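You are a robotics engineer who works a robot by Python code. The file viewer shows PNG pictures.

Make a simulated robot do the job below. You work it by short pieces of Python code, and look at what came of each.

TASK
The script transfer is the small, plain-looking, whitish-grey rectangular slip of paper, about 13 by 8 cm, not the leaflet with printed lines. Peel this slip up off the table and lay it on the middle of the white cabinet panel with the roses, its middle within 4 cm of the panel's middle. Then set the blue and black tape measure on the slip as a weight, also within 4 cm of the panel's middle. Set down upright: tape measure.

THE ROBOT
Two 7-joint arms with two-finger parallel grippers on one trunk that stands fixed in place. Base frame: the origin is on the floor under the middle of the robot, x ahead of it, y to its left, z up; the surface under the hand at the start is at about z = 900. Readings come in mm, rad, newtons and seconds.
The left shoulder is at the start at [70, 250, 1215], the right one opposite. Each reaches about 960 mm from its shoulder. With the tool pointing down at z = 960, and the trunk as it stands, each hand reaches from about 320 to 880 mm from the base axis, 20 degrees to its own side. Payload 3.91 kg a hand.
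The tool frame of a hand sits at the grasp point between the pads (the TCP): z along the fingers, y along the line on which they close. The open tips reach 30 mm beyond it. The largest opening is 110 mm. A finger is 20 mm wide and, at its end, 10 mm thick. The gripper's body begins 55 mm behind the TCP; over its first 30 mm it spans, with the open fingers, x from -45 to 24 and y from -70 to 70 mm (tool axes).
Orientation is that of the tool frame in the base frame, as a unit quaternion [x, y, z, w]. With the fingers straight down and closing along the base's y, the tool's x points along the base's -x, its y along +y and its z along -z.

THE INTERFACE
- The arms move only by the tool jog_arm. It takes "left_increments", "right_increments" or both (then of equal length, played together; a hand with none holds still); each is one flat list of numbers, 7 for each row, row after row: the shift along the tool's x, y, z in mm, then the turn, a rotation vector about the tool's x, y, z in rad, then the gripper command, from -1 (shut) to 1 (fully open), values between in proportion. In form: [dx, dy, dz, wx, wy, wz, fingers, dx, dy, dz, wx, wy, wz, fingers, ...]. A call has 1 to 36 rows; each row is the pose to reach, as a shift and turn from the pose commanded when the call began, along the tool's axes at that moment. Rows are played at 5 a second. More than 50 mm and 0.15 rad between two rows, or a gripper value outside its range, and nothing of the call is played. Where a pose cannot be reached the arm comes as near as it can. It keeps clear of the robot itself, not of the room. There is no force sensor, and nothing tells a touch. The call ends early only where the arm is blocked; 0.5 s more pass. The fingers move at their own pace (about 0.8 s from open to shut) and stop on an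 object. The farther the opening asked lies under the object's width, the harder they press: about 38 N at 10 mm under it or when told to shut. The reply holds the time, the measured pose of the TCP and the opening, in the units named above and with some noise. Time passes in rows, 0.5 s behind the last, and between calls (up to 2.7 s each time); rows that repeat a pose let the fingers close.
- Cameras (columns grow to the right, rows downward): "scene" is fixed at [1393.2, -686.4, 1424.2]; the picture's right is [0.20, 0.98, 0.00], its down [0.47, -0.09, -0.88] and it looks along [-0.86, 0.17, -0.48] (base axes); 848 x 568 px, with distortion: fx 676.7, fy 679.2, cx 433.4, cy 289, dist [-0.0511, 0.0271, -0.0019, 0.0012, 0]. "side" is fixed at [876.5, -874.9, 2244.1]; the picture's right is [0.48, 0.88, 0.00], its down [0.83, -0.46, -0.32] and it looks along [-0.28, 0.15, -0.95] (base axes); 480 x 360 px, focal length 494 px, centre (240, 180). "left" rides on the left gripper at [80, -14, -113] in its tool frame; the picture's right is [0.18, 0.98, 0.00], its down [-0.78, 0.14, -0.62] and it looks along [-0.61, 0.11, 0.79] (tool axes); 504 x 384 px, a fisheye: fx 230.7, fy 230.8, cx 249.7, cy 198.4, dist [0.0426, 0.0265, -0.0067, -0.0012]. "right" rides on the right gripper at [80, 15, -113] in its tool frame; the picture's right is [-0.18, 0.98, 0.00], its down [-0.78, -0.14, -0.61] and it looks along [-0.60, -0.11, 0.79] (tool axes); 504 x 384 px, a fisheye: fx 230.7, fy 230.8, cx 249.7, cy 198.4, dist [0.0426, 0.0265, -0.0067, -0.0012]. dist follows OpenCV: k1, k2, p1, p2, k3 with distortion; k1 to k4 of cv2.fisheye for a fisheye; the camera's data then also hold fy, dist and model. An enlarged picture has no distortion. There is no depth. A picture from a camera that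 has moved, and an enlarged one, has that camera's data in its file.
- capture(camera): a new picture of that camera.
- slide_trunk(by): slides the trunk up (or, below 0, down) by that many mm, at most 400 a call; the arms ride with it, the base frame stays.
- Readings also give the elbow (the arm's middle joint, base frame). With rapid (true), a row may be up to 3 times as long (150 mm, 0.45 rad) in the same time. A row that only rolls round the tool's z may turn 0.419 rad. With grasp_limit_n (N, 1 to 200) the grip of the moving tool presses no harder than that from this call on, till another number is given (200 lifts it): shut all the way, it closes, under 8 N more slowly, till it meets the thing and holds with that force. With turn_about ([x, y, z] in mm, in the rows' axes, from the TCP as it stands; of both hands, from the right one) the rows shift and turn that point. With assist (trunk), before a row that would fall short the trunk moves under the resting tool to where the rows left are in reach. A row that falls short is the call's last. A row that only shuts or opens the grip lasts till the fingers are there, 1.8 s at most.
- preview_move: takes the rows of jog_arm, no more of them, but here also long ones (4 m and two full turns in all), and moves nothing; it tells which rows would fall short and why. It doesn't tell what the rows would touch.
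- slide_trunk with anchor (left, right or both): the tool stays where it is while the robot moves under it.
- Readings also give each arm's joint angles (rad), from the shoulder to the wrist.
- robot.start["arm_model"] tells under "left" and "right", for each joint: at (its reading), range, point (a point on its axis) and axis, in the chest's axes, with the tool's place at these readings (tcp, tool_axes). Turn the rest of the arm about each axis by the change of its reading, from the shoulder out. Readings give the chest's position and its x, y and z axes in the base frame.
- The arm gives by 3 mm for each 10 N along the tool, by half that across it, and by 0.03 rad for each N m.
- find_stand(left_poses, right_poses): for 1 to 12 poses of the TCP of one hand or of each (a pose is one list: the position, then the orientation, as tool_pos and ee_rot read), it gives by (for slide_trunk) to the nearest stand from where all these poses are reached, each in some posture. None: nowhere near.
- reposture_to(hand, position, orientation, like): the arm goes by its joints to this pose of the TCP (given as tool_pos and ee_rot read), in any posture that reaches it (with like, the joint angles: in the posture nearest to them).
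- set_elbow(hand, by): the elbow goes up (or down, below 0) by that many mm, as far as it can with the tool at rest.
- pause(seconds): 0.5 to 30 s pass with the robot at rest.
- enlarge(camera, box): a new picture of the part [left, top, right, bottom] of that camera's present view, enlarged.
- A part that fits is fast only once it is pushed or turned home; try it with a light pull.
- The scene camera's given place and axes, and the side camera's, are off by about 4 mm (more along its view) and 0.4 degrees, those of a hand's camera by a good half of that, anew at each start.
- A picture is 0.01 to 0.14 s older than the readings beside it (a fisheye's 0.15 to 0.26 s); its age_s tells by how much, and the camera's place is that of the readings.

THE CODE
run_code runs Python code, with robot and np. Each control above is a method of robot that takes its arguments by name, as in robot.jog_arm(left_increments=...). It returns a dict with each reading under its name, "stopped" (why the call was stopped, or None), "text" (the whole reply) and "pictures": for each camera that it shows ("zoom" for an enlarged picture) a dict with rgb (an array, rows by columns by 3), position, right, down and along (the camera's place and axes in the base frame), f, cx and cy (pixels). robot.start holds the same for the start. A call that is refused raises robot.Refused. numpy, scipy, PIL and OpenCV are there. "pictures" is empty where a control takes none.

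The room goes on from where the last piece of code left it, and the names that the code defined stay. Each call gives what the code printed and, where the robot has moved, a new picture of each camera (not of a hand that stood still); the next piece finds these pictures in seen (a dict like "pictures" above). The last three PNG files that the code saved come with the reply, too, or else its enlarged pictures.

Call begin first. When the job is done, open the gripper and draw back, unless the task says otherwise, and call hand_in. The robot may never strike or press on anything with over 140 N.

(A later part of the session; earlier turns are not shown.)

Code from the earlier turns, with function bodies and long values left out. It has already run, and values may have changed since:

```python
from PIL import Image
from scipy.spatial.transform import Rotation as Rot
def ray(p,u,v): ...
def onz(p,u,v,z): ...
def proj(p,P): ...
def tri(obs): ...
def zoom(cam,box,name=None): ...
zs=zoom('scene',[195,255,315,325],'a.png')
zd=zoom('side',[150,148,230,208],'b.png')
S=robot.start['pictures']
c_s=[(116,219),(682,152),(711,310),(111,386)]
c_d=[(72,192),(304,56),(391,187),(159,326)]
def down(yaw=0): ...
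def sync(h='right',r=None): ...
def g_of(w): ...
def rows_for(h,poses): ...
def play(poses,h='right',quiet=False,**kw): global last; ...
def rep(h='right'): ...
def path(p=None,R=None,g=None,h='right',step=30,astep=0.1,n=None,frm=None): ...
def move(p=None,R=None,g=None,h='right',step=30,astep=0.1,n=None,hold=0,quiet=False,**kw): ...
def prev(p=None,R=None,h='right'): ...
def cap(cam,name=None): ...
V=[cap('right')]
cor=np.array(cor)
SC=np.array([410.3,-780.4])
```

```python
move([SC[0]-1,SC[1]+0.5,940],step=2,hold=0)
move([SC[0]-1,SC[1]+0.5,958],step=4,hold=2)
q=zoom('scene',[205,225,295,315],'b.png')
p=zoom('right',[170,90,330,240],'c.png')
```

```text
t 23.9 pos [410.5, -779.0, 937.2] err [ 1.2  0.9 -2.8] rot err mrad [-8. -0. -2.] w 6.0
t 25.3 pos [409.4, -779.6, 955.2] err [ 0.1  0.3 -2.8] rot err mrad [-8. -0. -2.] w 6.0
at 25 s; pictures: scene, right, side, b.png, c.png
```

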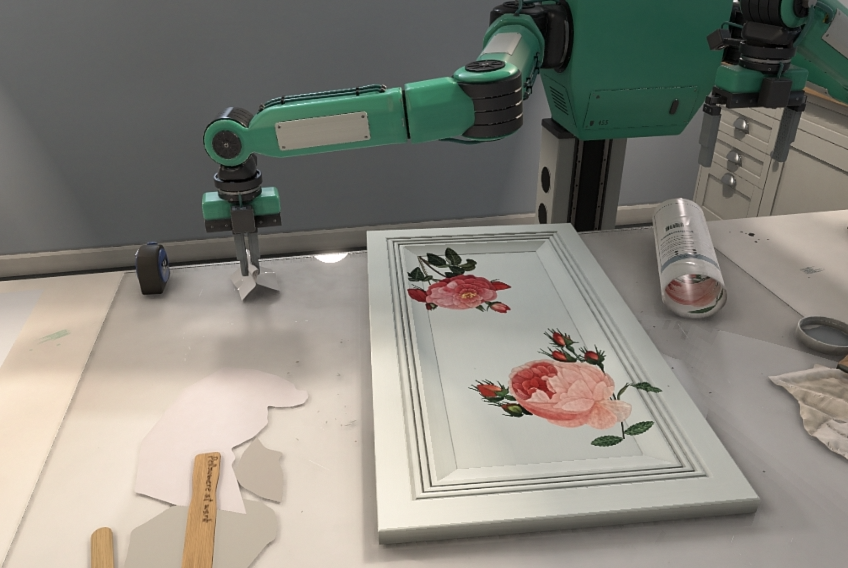

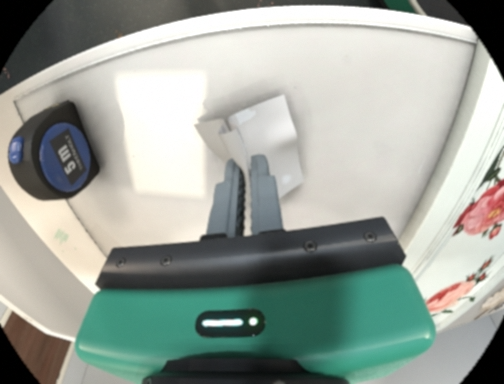

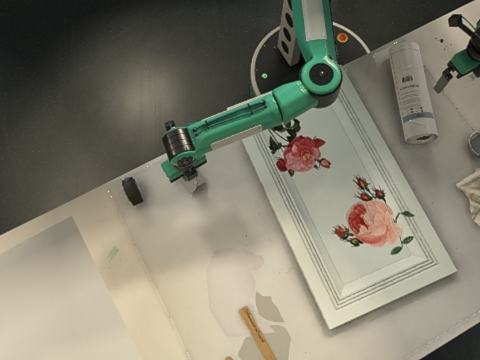

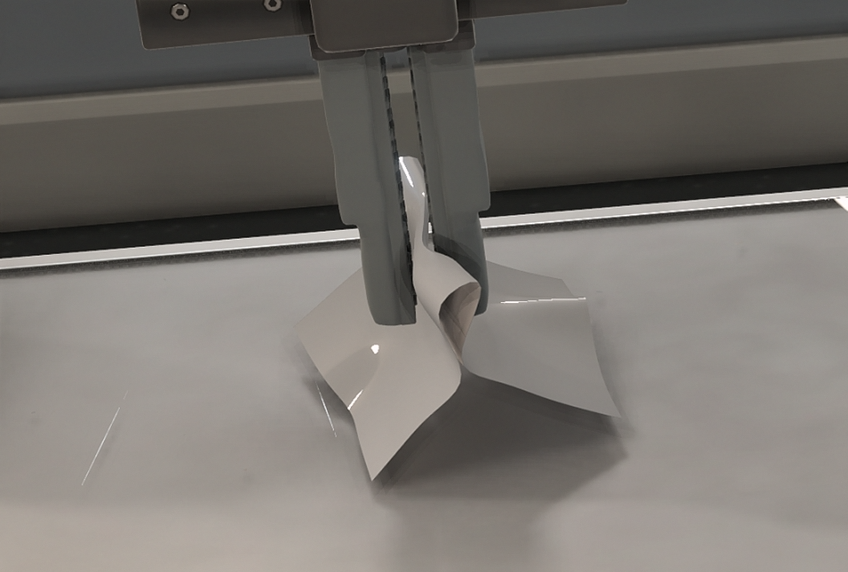

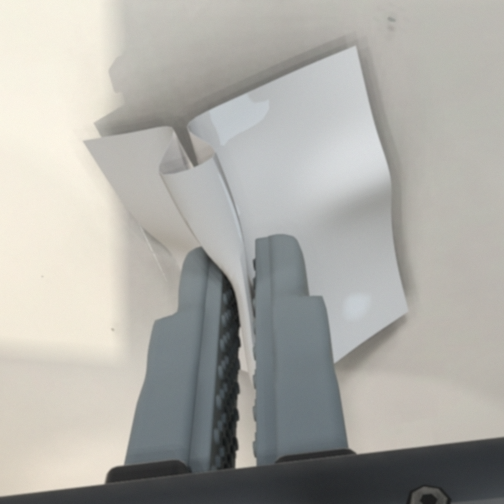

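```python
move(g=g_of(2.7),n=1,hold=3)
q=zoom('scene',[205,225,295,315],'a.png')
move([SC[0]-1,SC[1]+0.5,985],step=5,hold=3)
q=zoom('scene',[205,215,295,305],'b.png')
p=zoom('right',[170,90,330,240],'c.png')
```

```text
t 27.3 pos [409.7, -779.6, 955.6] err [ 0.4  0.3 -2.4] rot err mrad [-2. -0. -2.] w 3.6
t 31.5 pos [410.9, -780.5, 981.9] err [ 1.6 -0.6 -3.1] rot err mrad [-0.  2. -2.] w 4.2
at 32 s; pictures: scene, right, side, a.png, b.png, c.png
```

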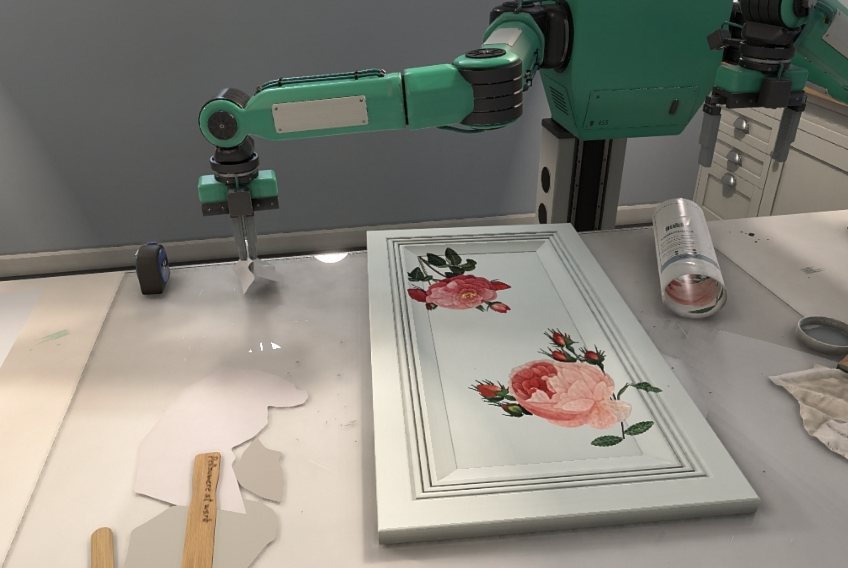

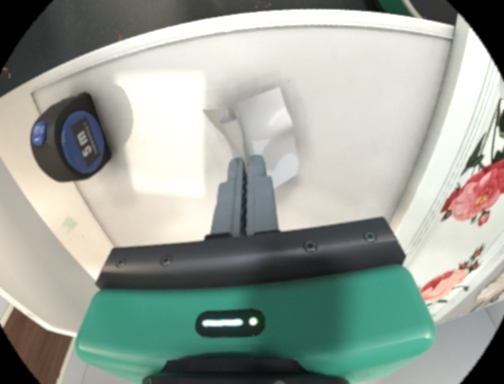

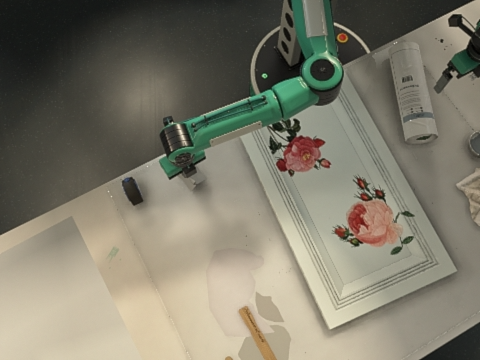

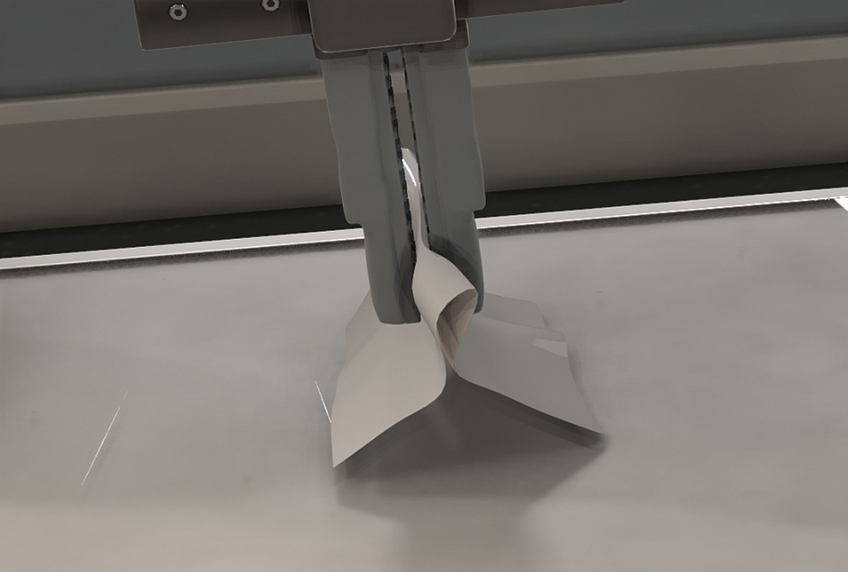

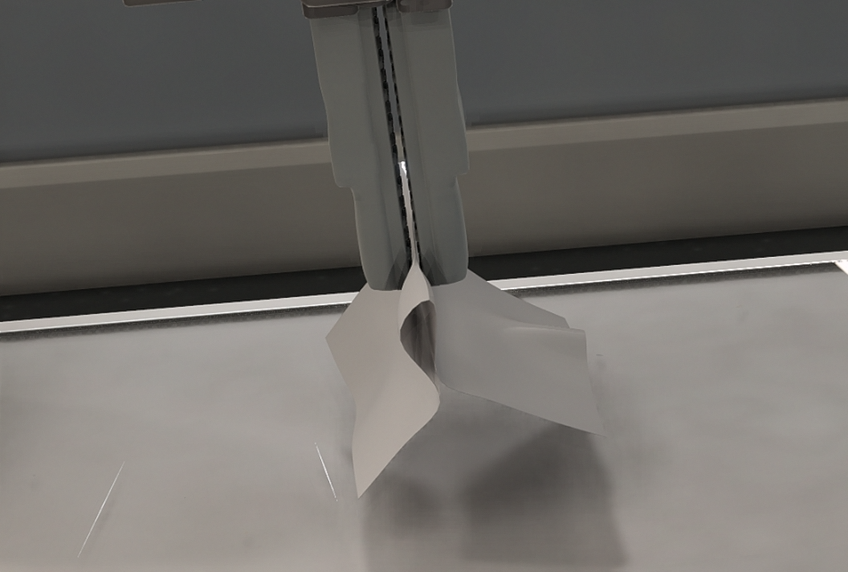

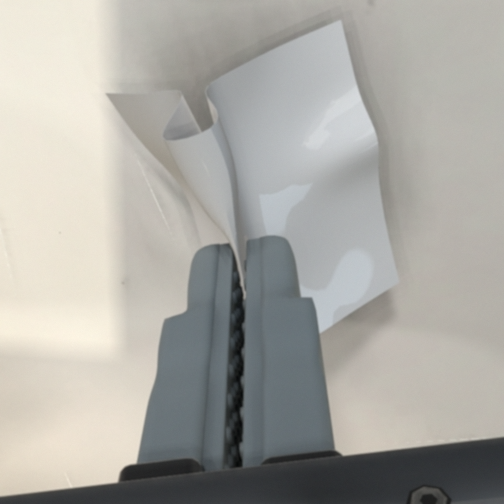

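```python
move([SC[0]-1,SC[1]+0.5,980],g=-1,n=1,hold=2)
q=zoom('scene',[205,215,295,305],'a.png')
last=robot.pause(seconds=1.5);rep()
q=zoom('scene',[205,215,295,305],'b.png')
p=zoom('right',[170,90,330,240],'c.png')
```

```text
t 33.2 pos [408.9, -779.4, 977.5] err [-0.4  0.5 -2.5] rot err mrad [-4.  4. -2.] w 1.7
t 34.8 pos [408.9, -779.5, 977.5] err [-0.4  0.4 -2.5] rot err mrad [-4.  4. -2.] w 1.7
at 35 s; pictures: scene, right, side, a.png, b.png, c.png
```

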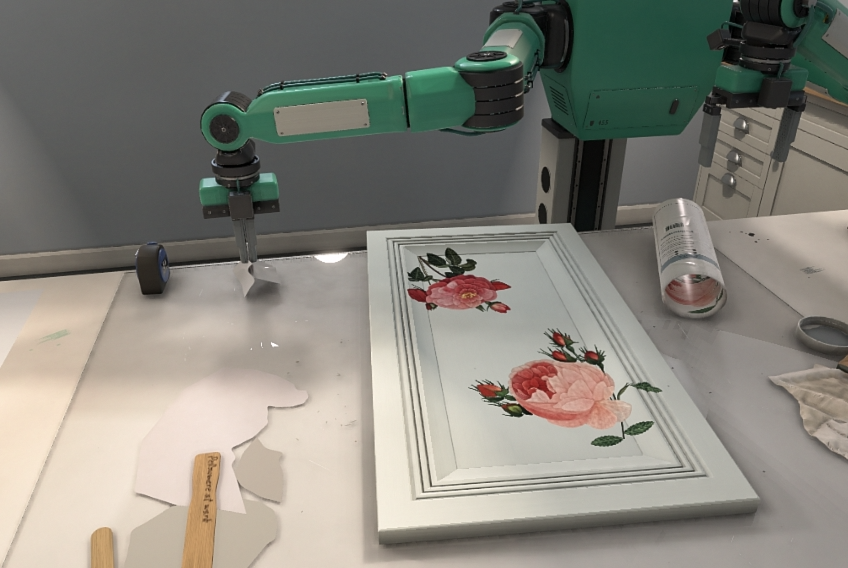

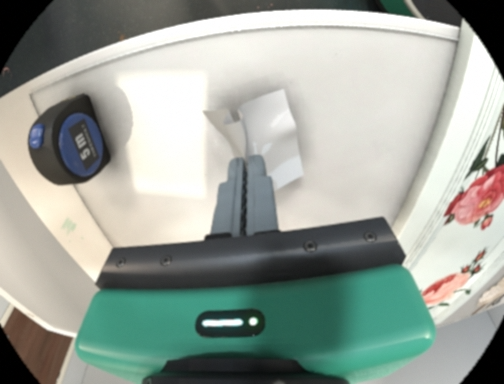

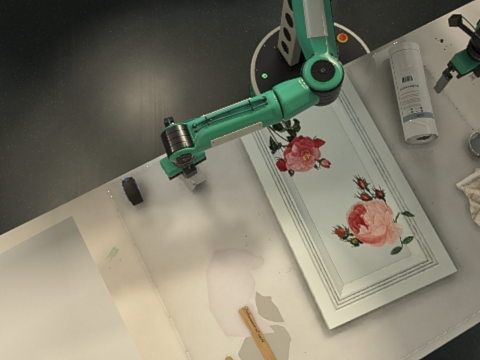

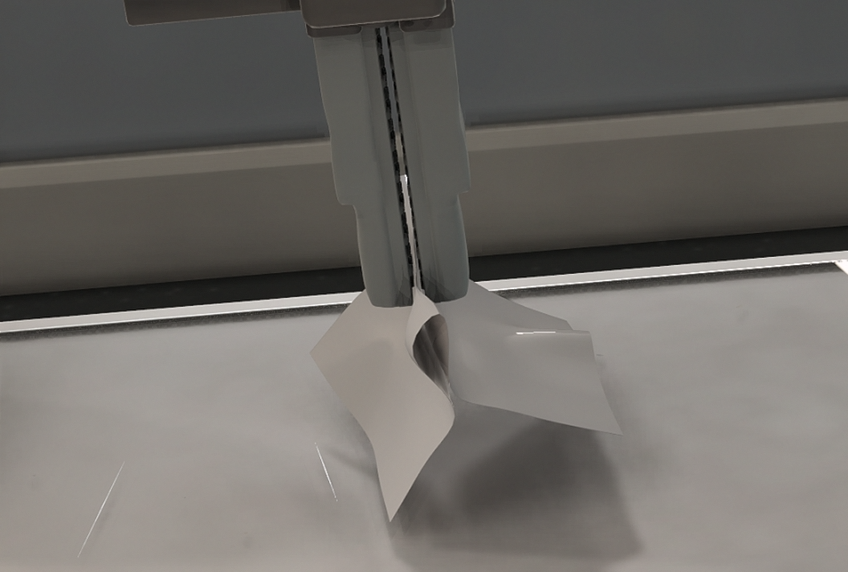

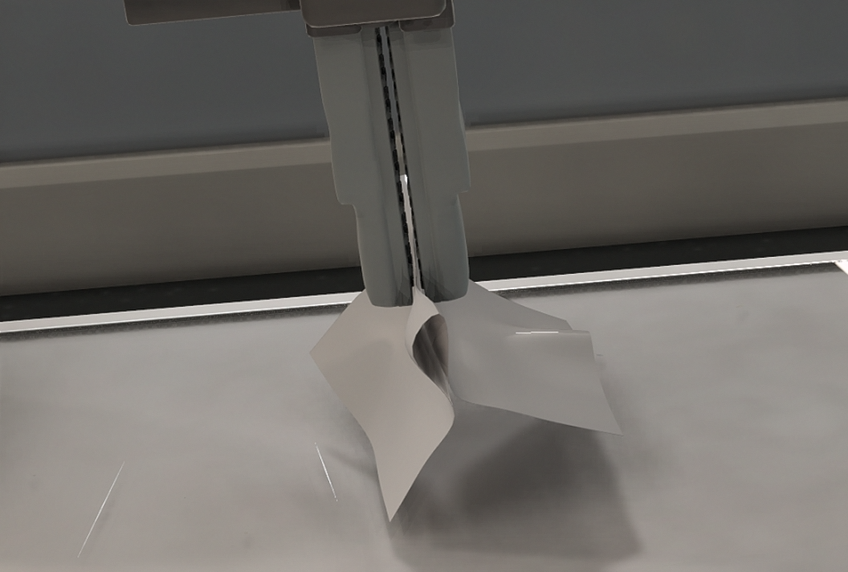

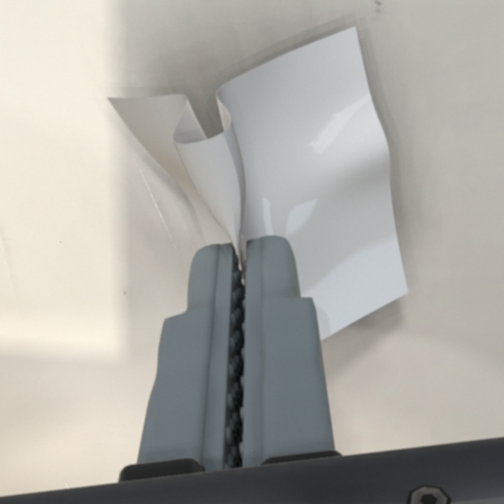

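```python
def crop(p,box,s=6):
    im=Image.fromarray(p['rgb']).crop(box);return im.resize((im.width*s,im.height*s),Image.BICUBIC)
def sheet(ims,name,cols=2):
    w=max(i.width for i in ims);h=max(i.height for i in ims);rows=(len(ims)+cols-1)//cols
    o=Image.new('RGB',(w*cols,h*rows))
    for k,i in enumerate(ims):o.paste(i,((k%cols)*w,(k//cols)*h))
    o.save(name)
ps=[(367,231),(571,224),(759,498),(379,530)];pd=[(229,108),(341,66),(456,270),(329,329)]
sheet([crop(S['scene'],(u-20,v-20,u+20,v+20),10) for u,v in ps],'a.png')
sheet([crop(V_ ,(u-20,v-20,u+20,v+20),10) for V_,(u,v) in zip([S['side']]*4,pd)],'b.png')
Image.fromarray(S['right']['rgb']).resize((1008,768),Image.BICUBIC).save('c.png')
```

```text
at 35 s; pictures: a.png, b.png, c.png
```

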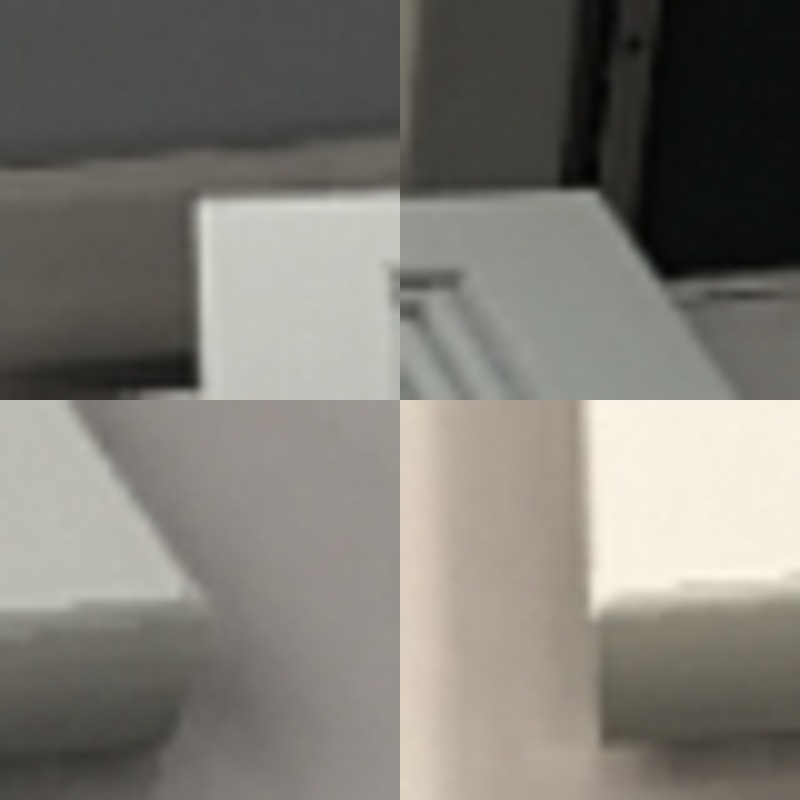

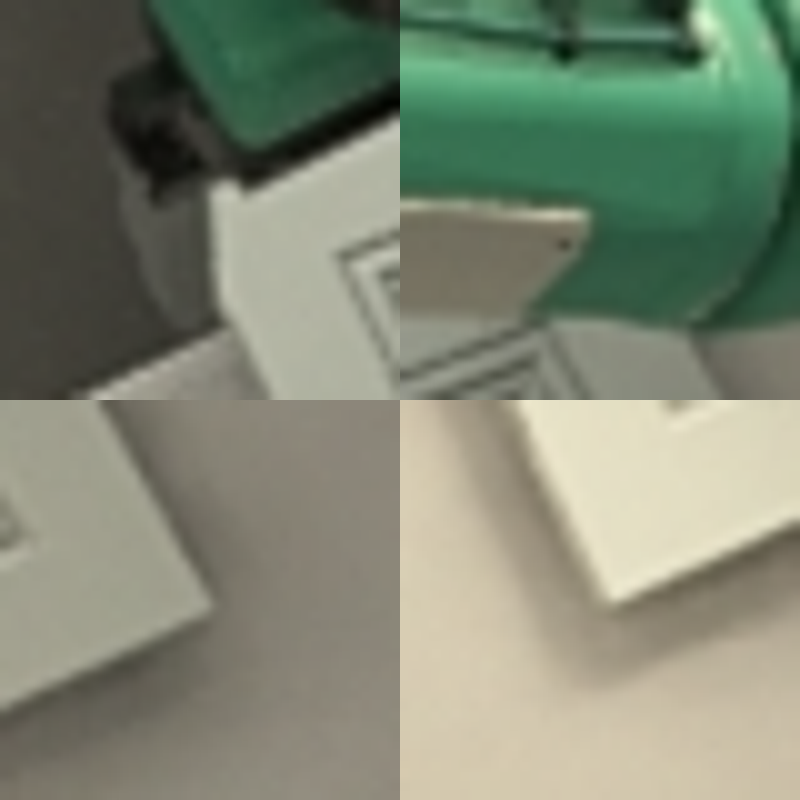

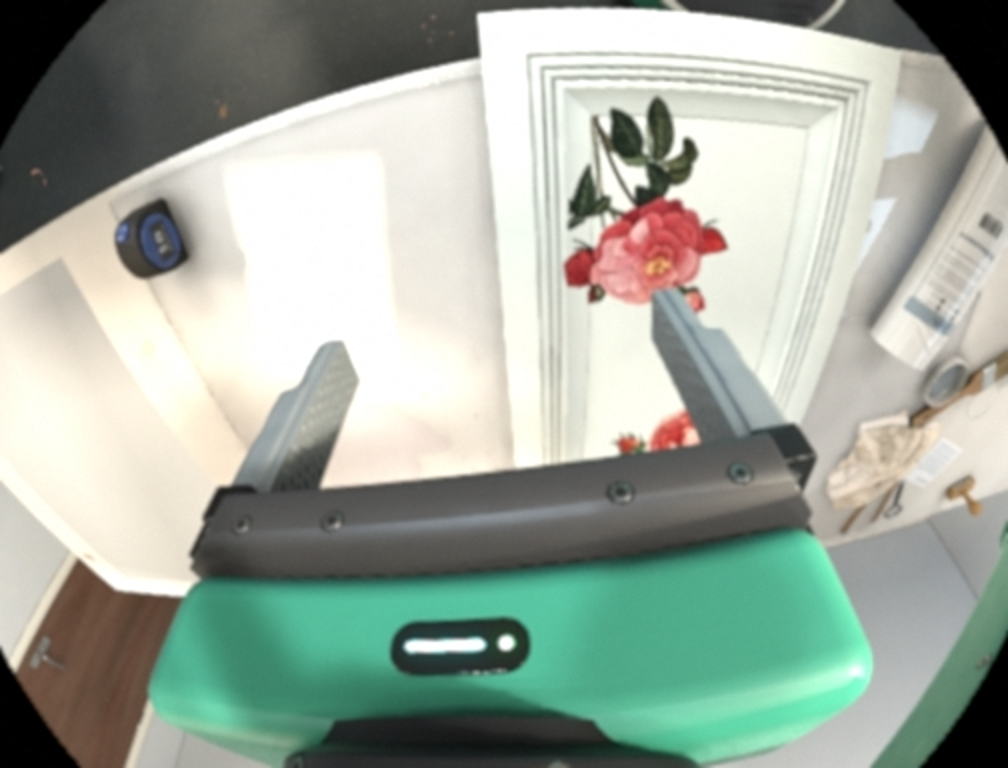

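```python
from scipy.optimize import least_squares
def adj(p,x):
    q=dict(p);R=Rot.from_rotvec(x[:3])
    for k in('right','down','along'):q[k]=R.apply(p[k])
    q['position']=p['position']+x[3:6];return q
cor0=cor.copy();cor0[:,2]=900.3
ps=[(366.3,230.5),(570.5,222.5),(759.3,497.5),(378,530.5)]
pdv={2:(456.8,270),3:(329.5,329.3)}
def PC(x):
    cx,cy,yaw,L,W,z=x
    a=np.array([np.cos(yaw),np.sin(yaw)]);b=np.array([-a[1],a[0]])
    return np.array([[*(np.array([cx,cy])+i*a*L/2+j*b*W/2),z] for i,j in[(-1,-1),(-1,1),(1,1),(1,-1)]])
def res(x):
    a,b,P=x[:6],x[6:12],PC(x[12:])
    r=[(proj(adj(zs,a),cor0)-c_s).ravel()/5,(proj(adj(zd,b),cor0)-c_d).ravel()/3,
       (proj(adj(S['scene'],a),P)-ps).ravel()/0.7,(proj(adj(S['side'],b),P[2:])-[pdv[2],pdv[3]]).ravel()/0.7,
       (proj(S['right'],P[0])-[238.5,6.5]).ravel()/2,(proj(V[2],P[0])-[437,57]).ravel()/2,
       a[:3]/0.007,a[3:]/4,b[:3]/0.007,b[3:]/4]
    return np.concatenate(r)
o=least_squares(res,np.r_[np.zeros(12),620,-430,-0.1,700,380,920])
np.set_printoptions(precision=3,suppress=True);print(o.x,o.cost);np.set_printoptions(precision=1,suppress=True)
print(o.fun);print(PC(o.x[12:]))
CA,CB=o.x[:6],o.x[6:12];PAN=o.x[12:]
print(proj(adj(S['scene'],CA),[PAN[0],PAN[1],PAN[5]]))
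zoom('scene',[400,280,640,440],'a.png');
```

```text
[  -0.003   -0.01    -0.002    0.809    1.689   -1.785    0.003   -0.
   -0.001   -0.447    1.042   -2.316  628.322 -426.017   -0.097  684.151
  380.155  915.98 ] 13.244926182584862
[ 0.5 -0.7  0.4 -0.5  0.2 -0.7  0.3  0.2 -0.  -0.4  0.7 -0.   0.  -0.1
 -0.3  1.2 -0.9  1.4 -0.5  0.2  0.3 -0.2 -0.2  0.4 -0.1  0.1 -0.4 -0.8
 -0.6 -0.1  3.8 -0.  -0.4 -1.4 -0.2  0.2  0.4 -0.4  0.5 -0.  -0.1 -0.1
  0.3 -0.6]
[[ 269.4 -581.9  916. ]
 [ 306.4 -203.6  916. ]
 [ 987.3 -270.1  916. ]
 [ 950.3 -648.5  916. ]]
[[505.8 326.2]]
at 35 s; pictures: a.png
```

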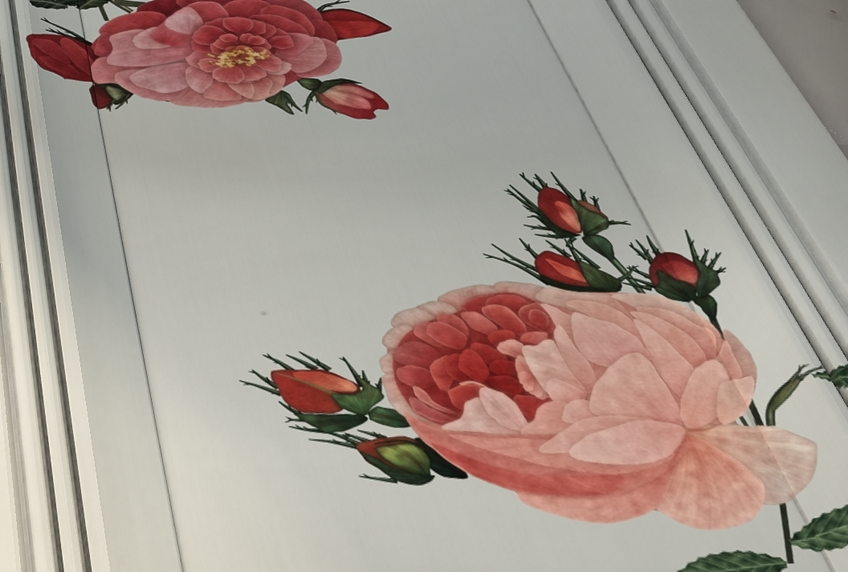

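```python
PM=np.array([628.3,-426.0]);YP=-5.6
ps_=path([SC[0],SC[1],1035],step=11)
ps_+=path([PM[0],PM[1],1035],down(YP),step=22,frm=ps_[-1])
ps_+=[ps_[-1]]*2
r=robot.preview_move(right_increments=rows_for('right',ps_));print(r['text'])
play(ps_)
q=zoom('scene',[440,210,580,350],'b.png')
p=zoom('right',[140,50,360,240],'c.png')
```

```text
every row is in reach
t 41.3 pos [627.2, -425.3, 1032.2] err [-1.1  0.7 -2.8] rot err mrad [-0. -2. -2.] w 1.7
at 41 s; pictures: scene, right, side, b.png, c.png
```

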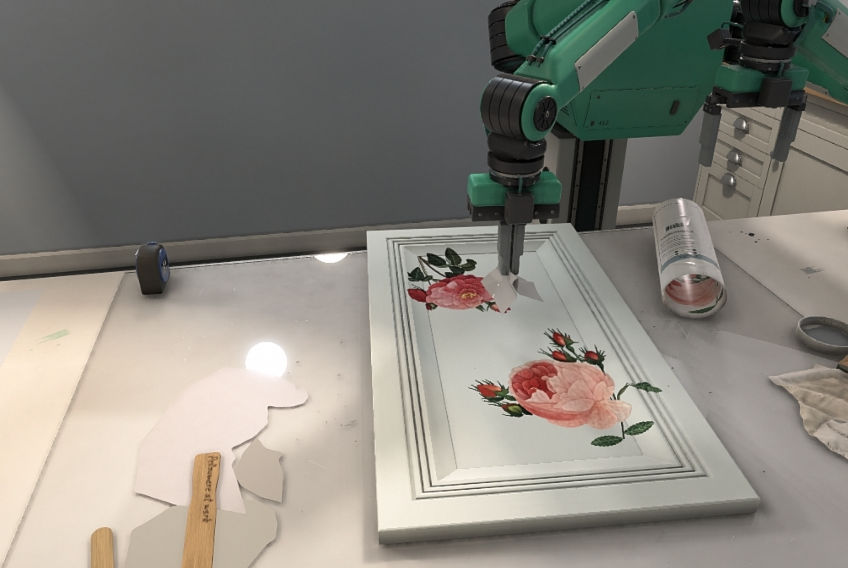

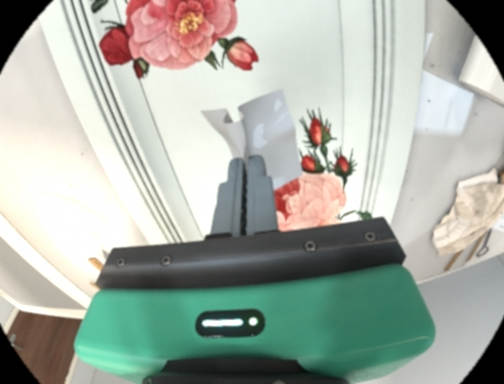

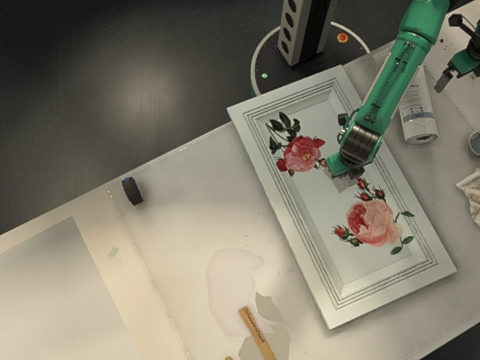

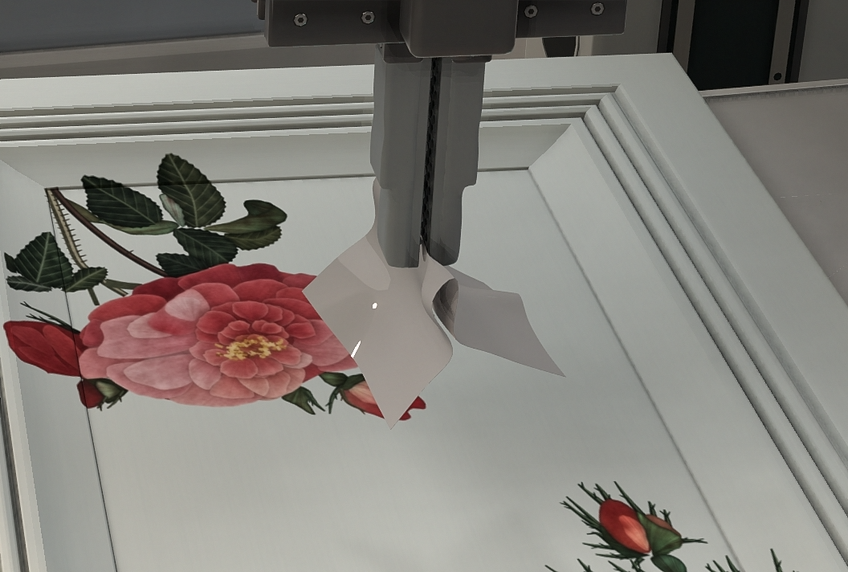

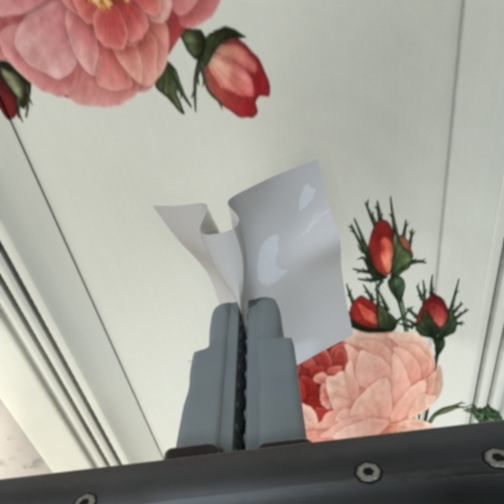

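```python
qa=adj(q,CA)
print(tri([(p,254,116),(qa,413,419)]), tri([(p,184,113),(qa,314,414)]), tri([(p,381,222),(qa,604,499)]))
move([PM[0],PM[1],995],step=8,hold=0)
move([PM[0],PM[1],975],step=4,hold=1)
q=zoom('scene',[450,250,570,360],'b.png')
p=zoom('right',[140,50,360,240],'c.png')
```

```text
(array([ 576.9, -407.9,  905.3]), [0.5, 0.5]) (array([ 566.2, -440.7,  904.9]), [0.7, 0.7]) (array([ 642.8, -357.2,  906.5]), [1.9, 1.9])
t 42.6 pos [628.8, -424.8, 990.3] err [ 0.5  1.2 -4.7] rot err mrad [ 0.  0. -2.] w 1.7
t 44.0 pos [630.2, -426.1, 971.5] err [ 1.9 -0.1 -3.5] rot err mrad [ 0.  0. -2.] w 1.7
at 44 s; pictures: scene, right, side, b.png, c.png
```

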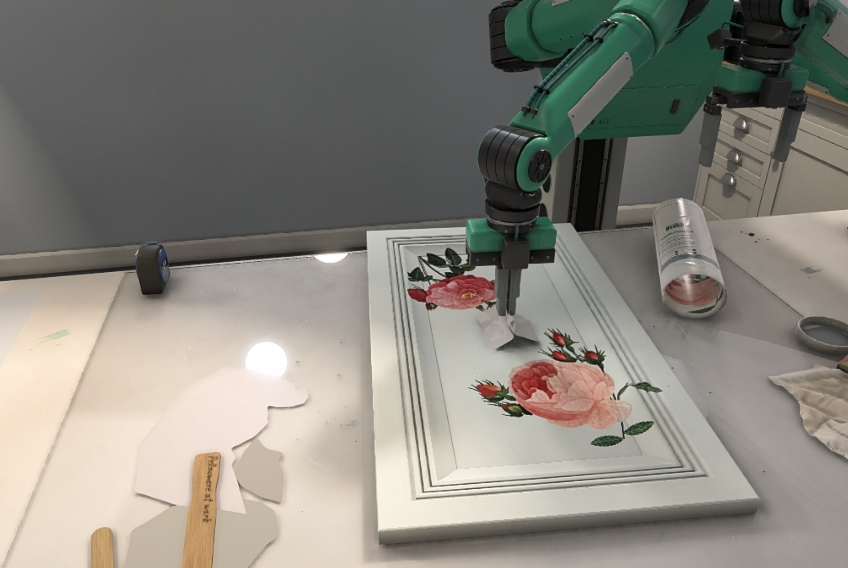

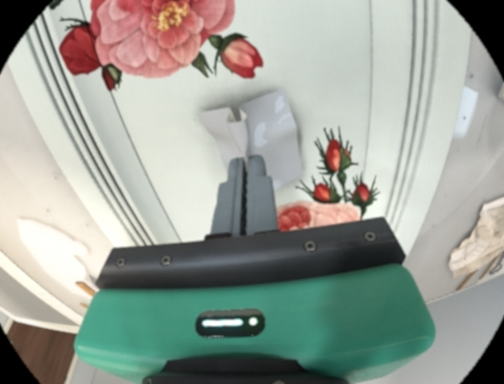

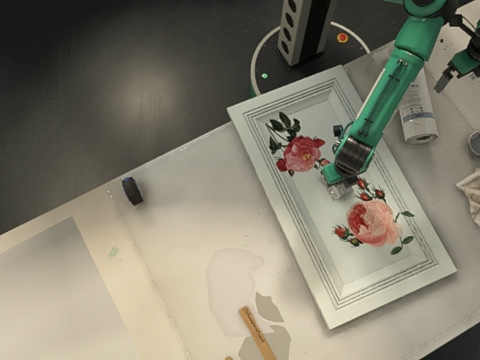

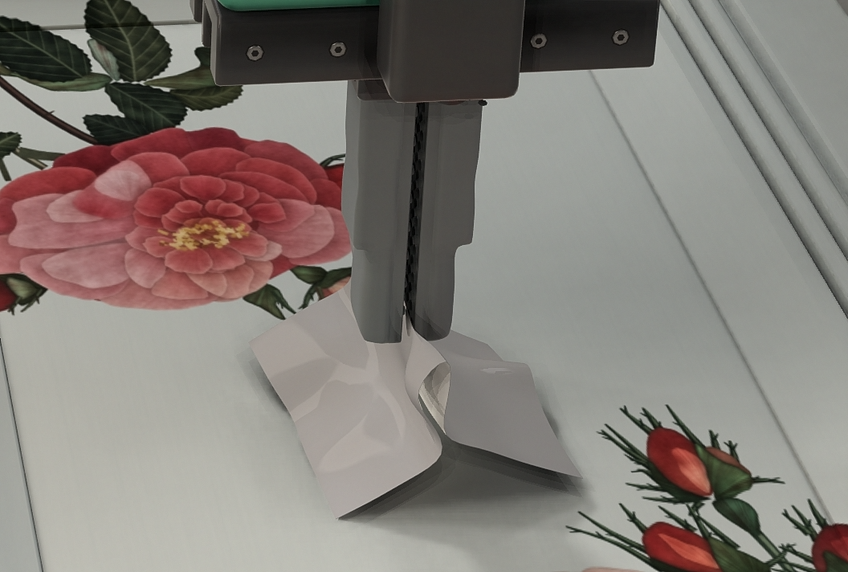

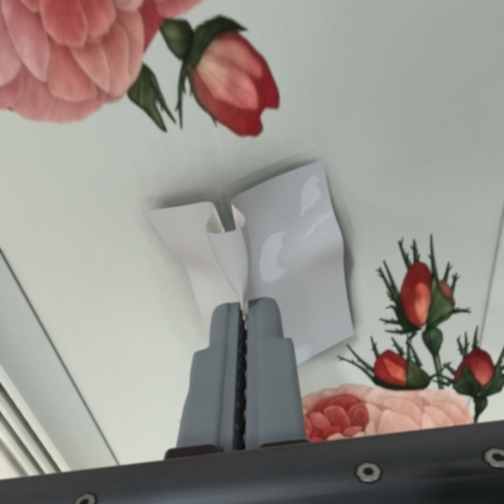

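```python
move([PM[0]-1,PM[1],957],step=3,hold=1)
q=zoom('scene',[450,260,570,370],'a.png')
move(g=g_of(14),n=3,hold=0,quiet=True)
move(g=g_of(70),n=8,hold=2)
q=zoom('scene',[440,260,580,380],'b.png')
p=zoom('right',[130,50,370,240],'c.png')
```

```text
t 45.9 pos [628.6, -426.1, 952.9] err [ 1.3 -0.1 -4.1] rot err mrad [ 0.  0. -2.] w 1.7
t 50.7 pos [628.1, -425.9, 952.7] err [ 0.8  0.1 -4.3] rot err mrad [-4.  2. -4.] w 69.5
at 51 s; pictures: scene, right, side, a.png, b.png, c.png
```

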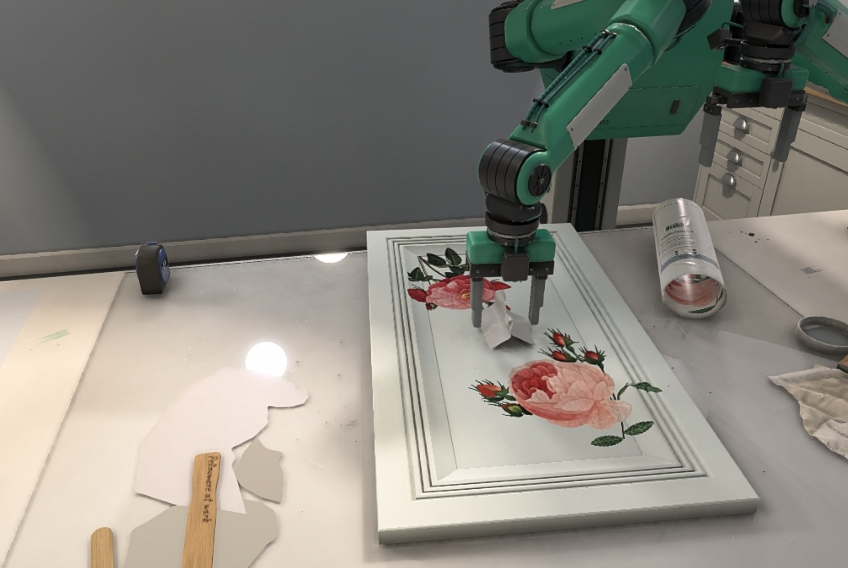

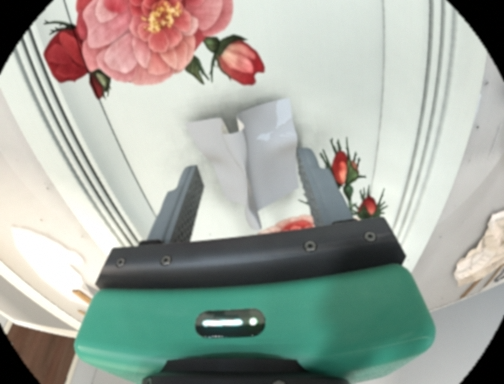

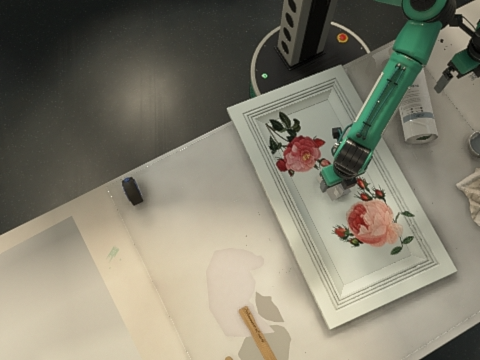

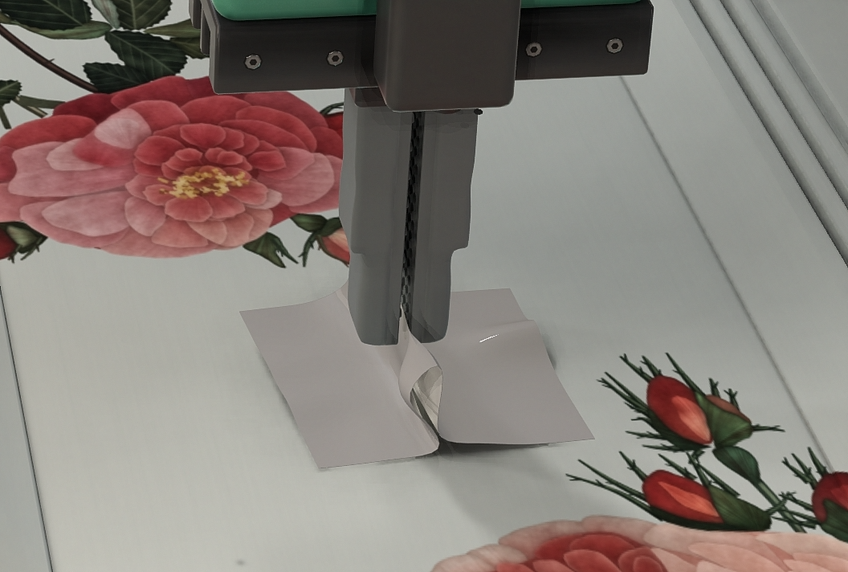

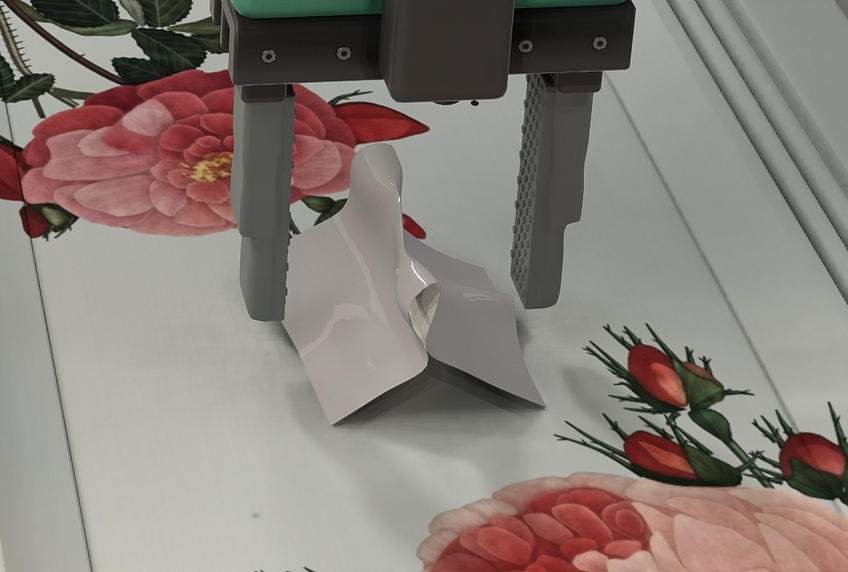

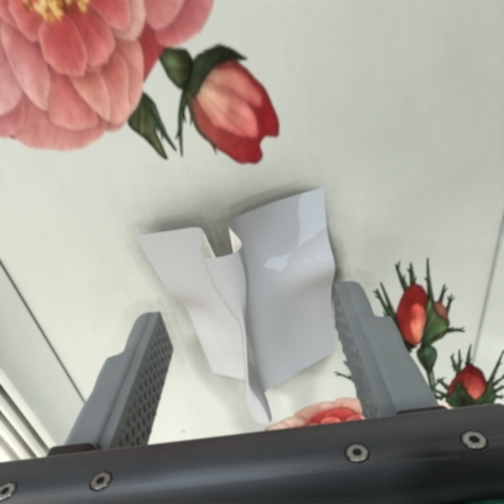

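```python
last=robot.pause(seconds=2)
q=zoom('scene',[465,280,555,360],'a.png')
move([PM[0]-1,PM[1],1000],step=10,hold=3)
q=zoom('scene',[465,280,555,360],'b.png')
p=zoom('right',[180,70,320,200],'c.png')
```

```text
t 55.0 pos [627.7, -425.7, 997.8] err [ 0.4  0.3 -2.2] rot err mrad [-4.  2. -4.] w 69.5
at 55 s; pictures: scene, right, side, a.png, b.png, c.png
```

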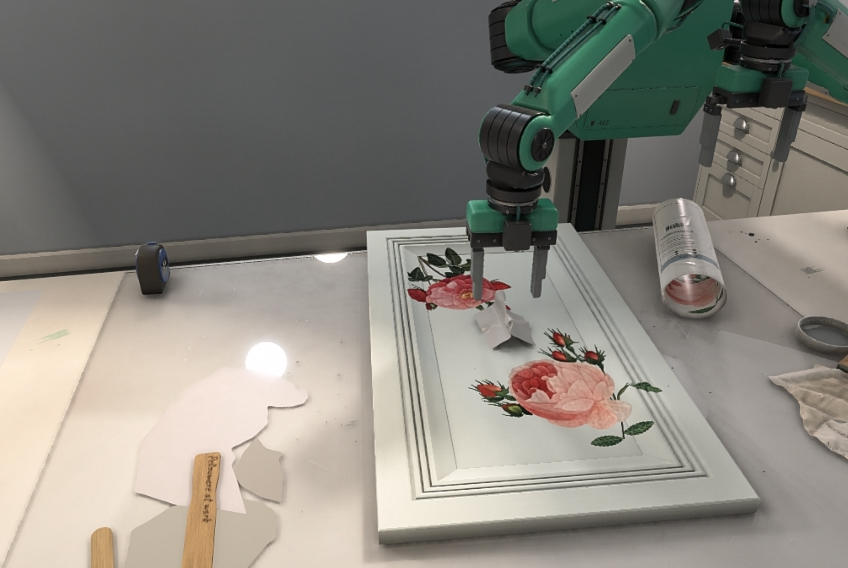

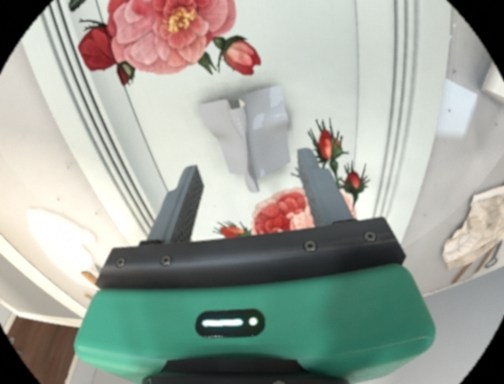

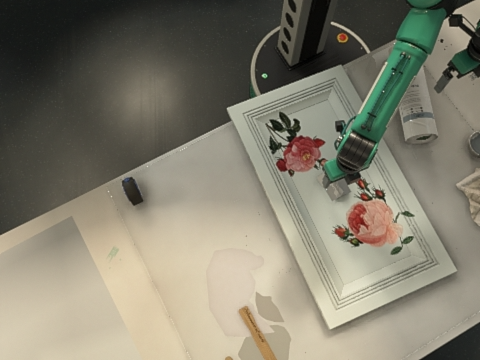

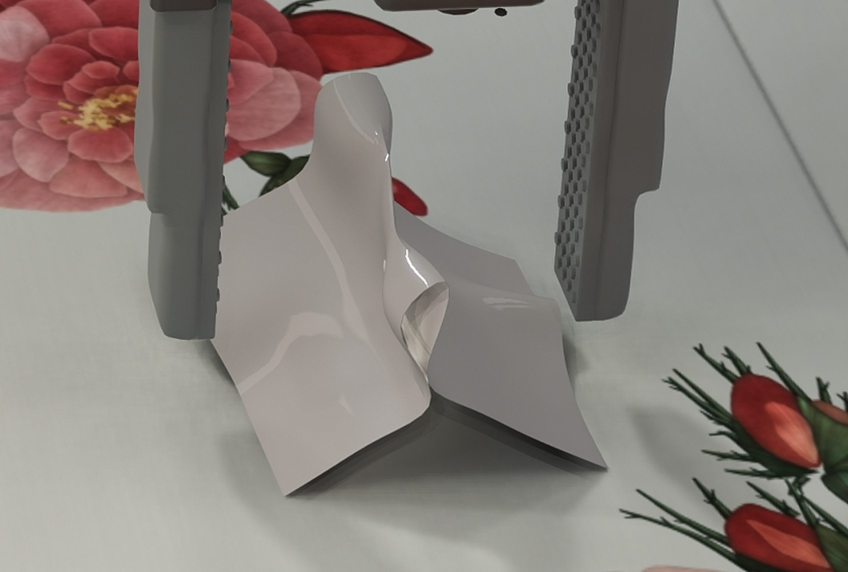

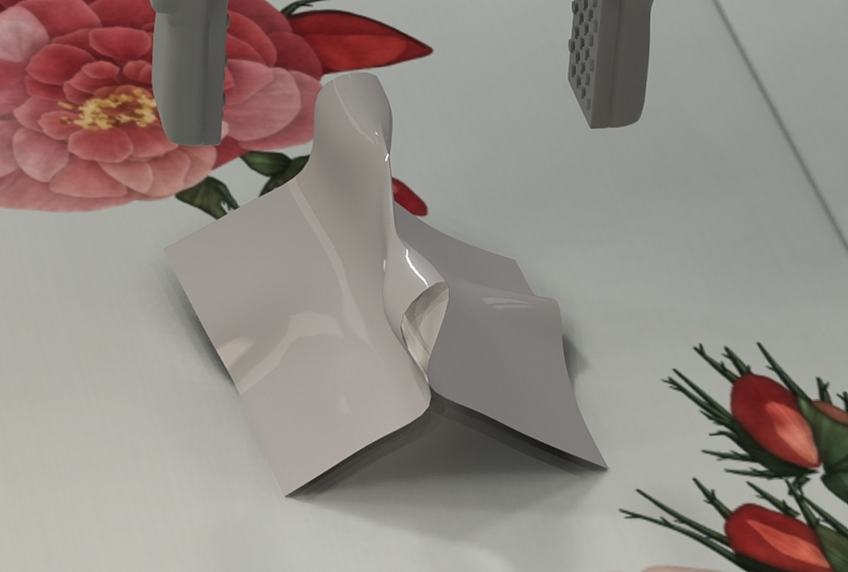

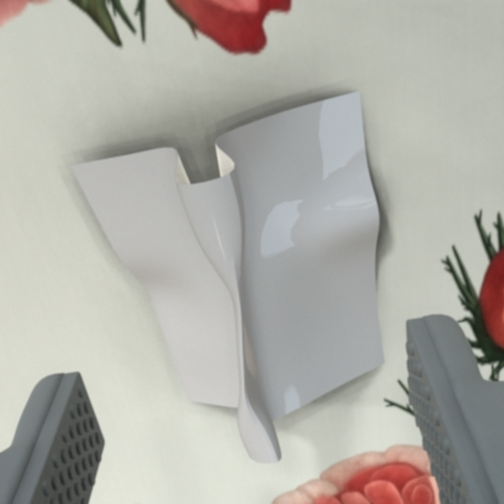

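```python
qa=adj(q,CA)
for nm,a,b in [('rear-right',(72,164),(165,249)),('rear-left',(360,92),(515,259)),('front-left',(383,362),(607,468)),('front-right',(193,402),(286,496)),('ridge rear',(205,182),(352,73)),('ridge front',(266,461),(440,284))]:
    print(nm,tri([(p,*a),(qa,*b)]))
```

```text
rear-right (array([ 585.7, -461.1,  913.4]), [0.1, 0.1])
rear-left (array([ 591.1, -387.9,  905.3]), [0.4, 0.4])
front-left (array([ 667.8, -394.9,  905.4]), [0.1, 0.1])
front-right (array([ 665.2, -457.1,  905.6]), [0.6, 0.6])
ridge rear (array([ 589.2, -424.7,  952. ]), [0.1, 0.1])
ridge front (array([ 664.2, -430.9,  948.9]), [1.3, 1.3])
at 55 s; pictures: none, as the robot has not moved
```

```python
PX=np.array([626.3,-427.3])
move([*PX,1000],down(-5),g=g_of(32),n=3,hold=2)
move([*PX,965],step=7,hold=0)
q=zoom('scene',[460,270,560,360],'a.png')
move([*PX,945],step=3,hold=1)
for z in [942,940,938.5,937,935.5,934]:
    move([*PX,z],hold=1)
    if last['right_tool_pos'][2]-z>0.3: break
q=zoom('scene',[460,280,560,370],'b.png')
p=zoom('right',[170,80,330,240],'c.png')
```

```text
t 56.1 pos [625.5, -428.9, 996.8] err [-0.8 -1.6 -3.2] rot err mrad [-4. -2.  3.] w 31.8
t 57.7 pos [625.6, -428.2, 960.8] err [-0.7 -0.9 -4.2] rot err mrad [-4.  0.  3.] w 31.8
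t 59.5 pos [627.5, -429.0, 941.2] err [ 1.2 -1.7 -3.8] rot err mrad [-4. -2.  3.] w 31.8
t 60.1 pos [627.5, -427.3, 938.5] err [ 1.2  0.  -3.5] rot err mrad [-4.  0.  3.] w 31.8
t 60.7 pos [627.0, -426.6, 937.3] err [ 0.7  0.7 -2.7] rot err mrad [-4. -2.  3.] w 31.8
t 61.2 pos [627.1, -426.7, 937.2] err [ 0.8  0.6 -1.3] rot err mrad [-4. -2.  3.] w 31.8
t 61.7 pos [627.1, -426.7, 937.1] err [0.8 0.6 0.1] rot err mrad [-2. -2.  3.] w 31.8
t 62.2 pos [627.1, -426.7, 937.1] err [0.8 0.6 1.6] rot err mrad [-2. -2.  3.] w 31.8
at 62 s; pictures: scene, right, side, a.png, b.png, c.png
```

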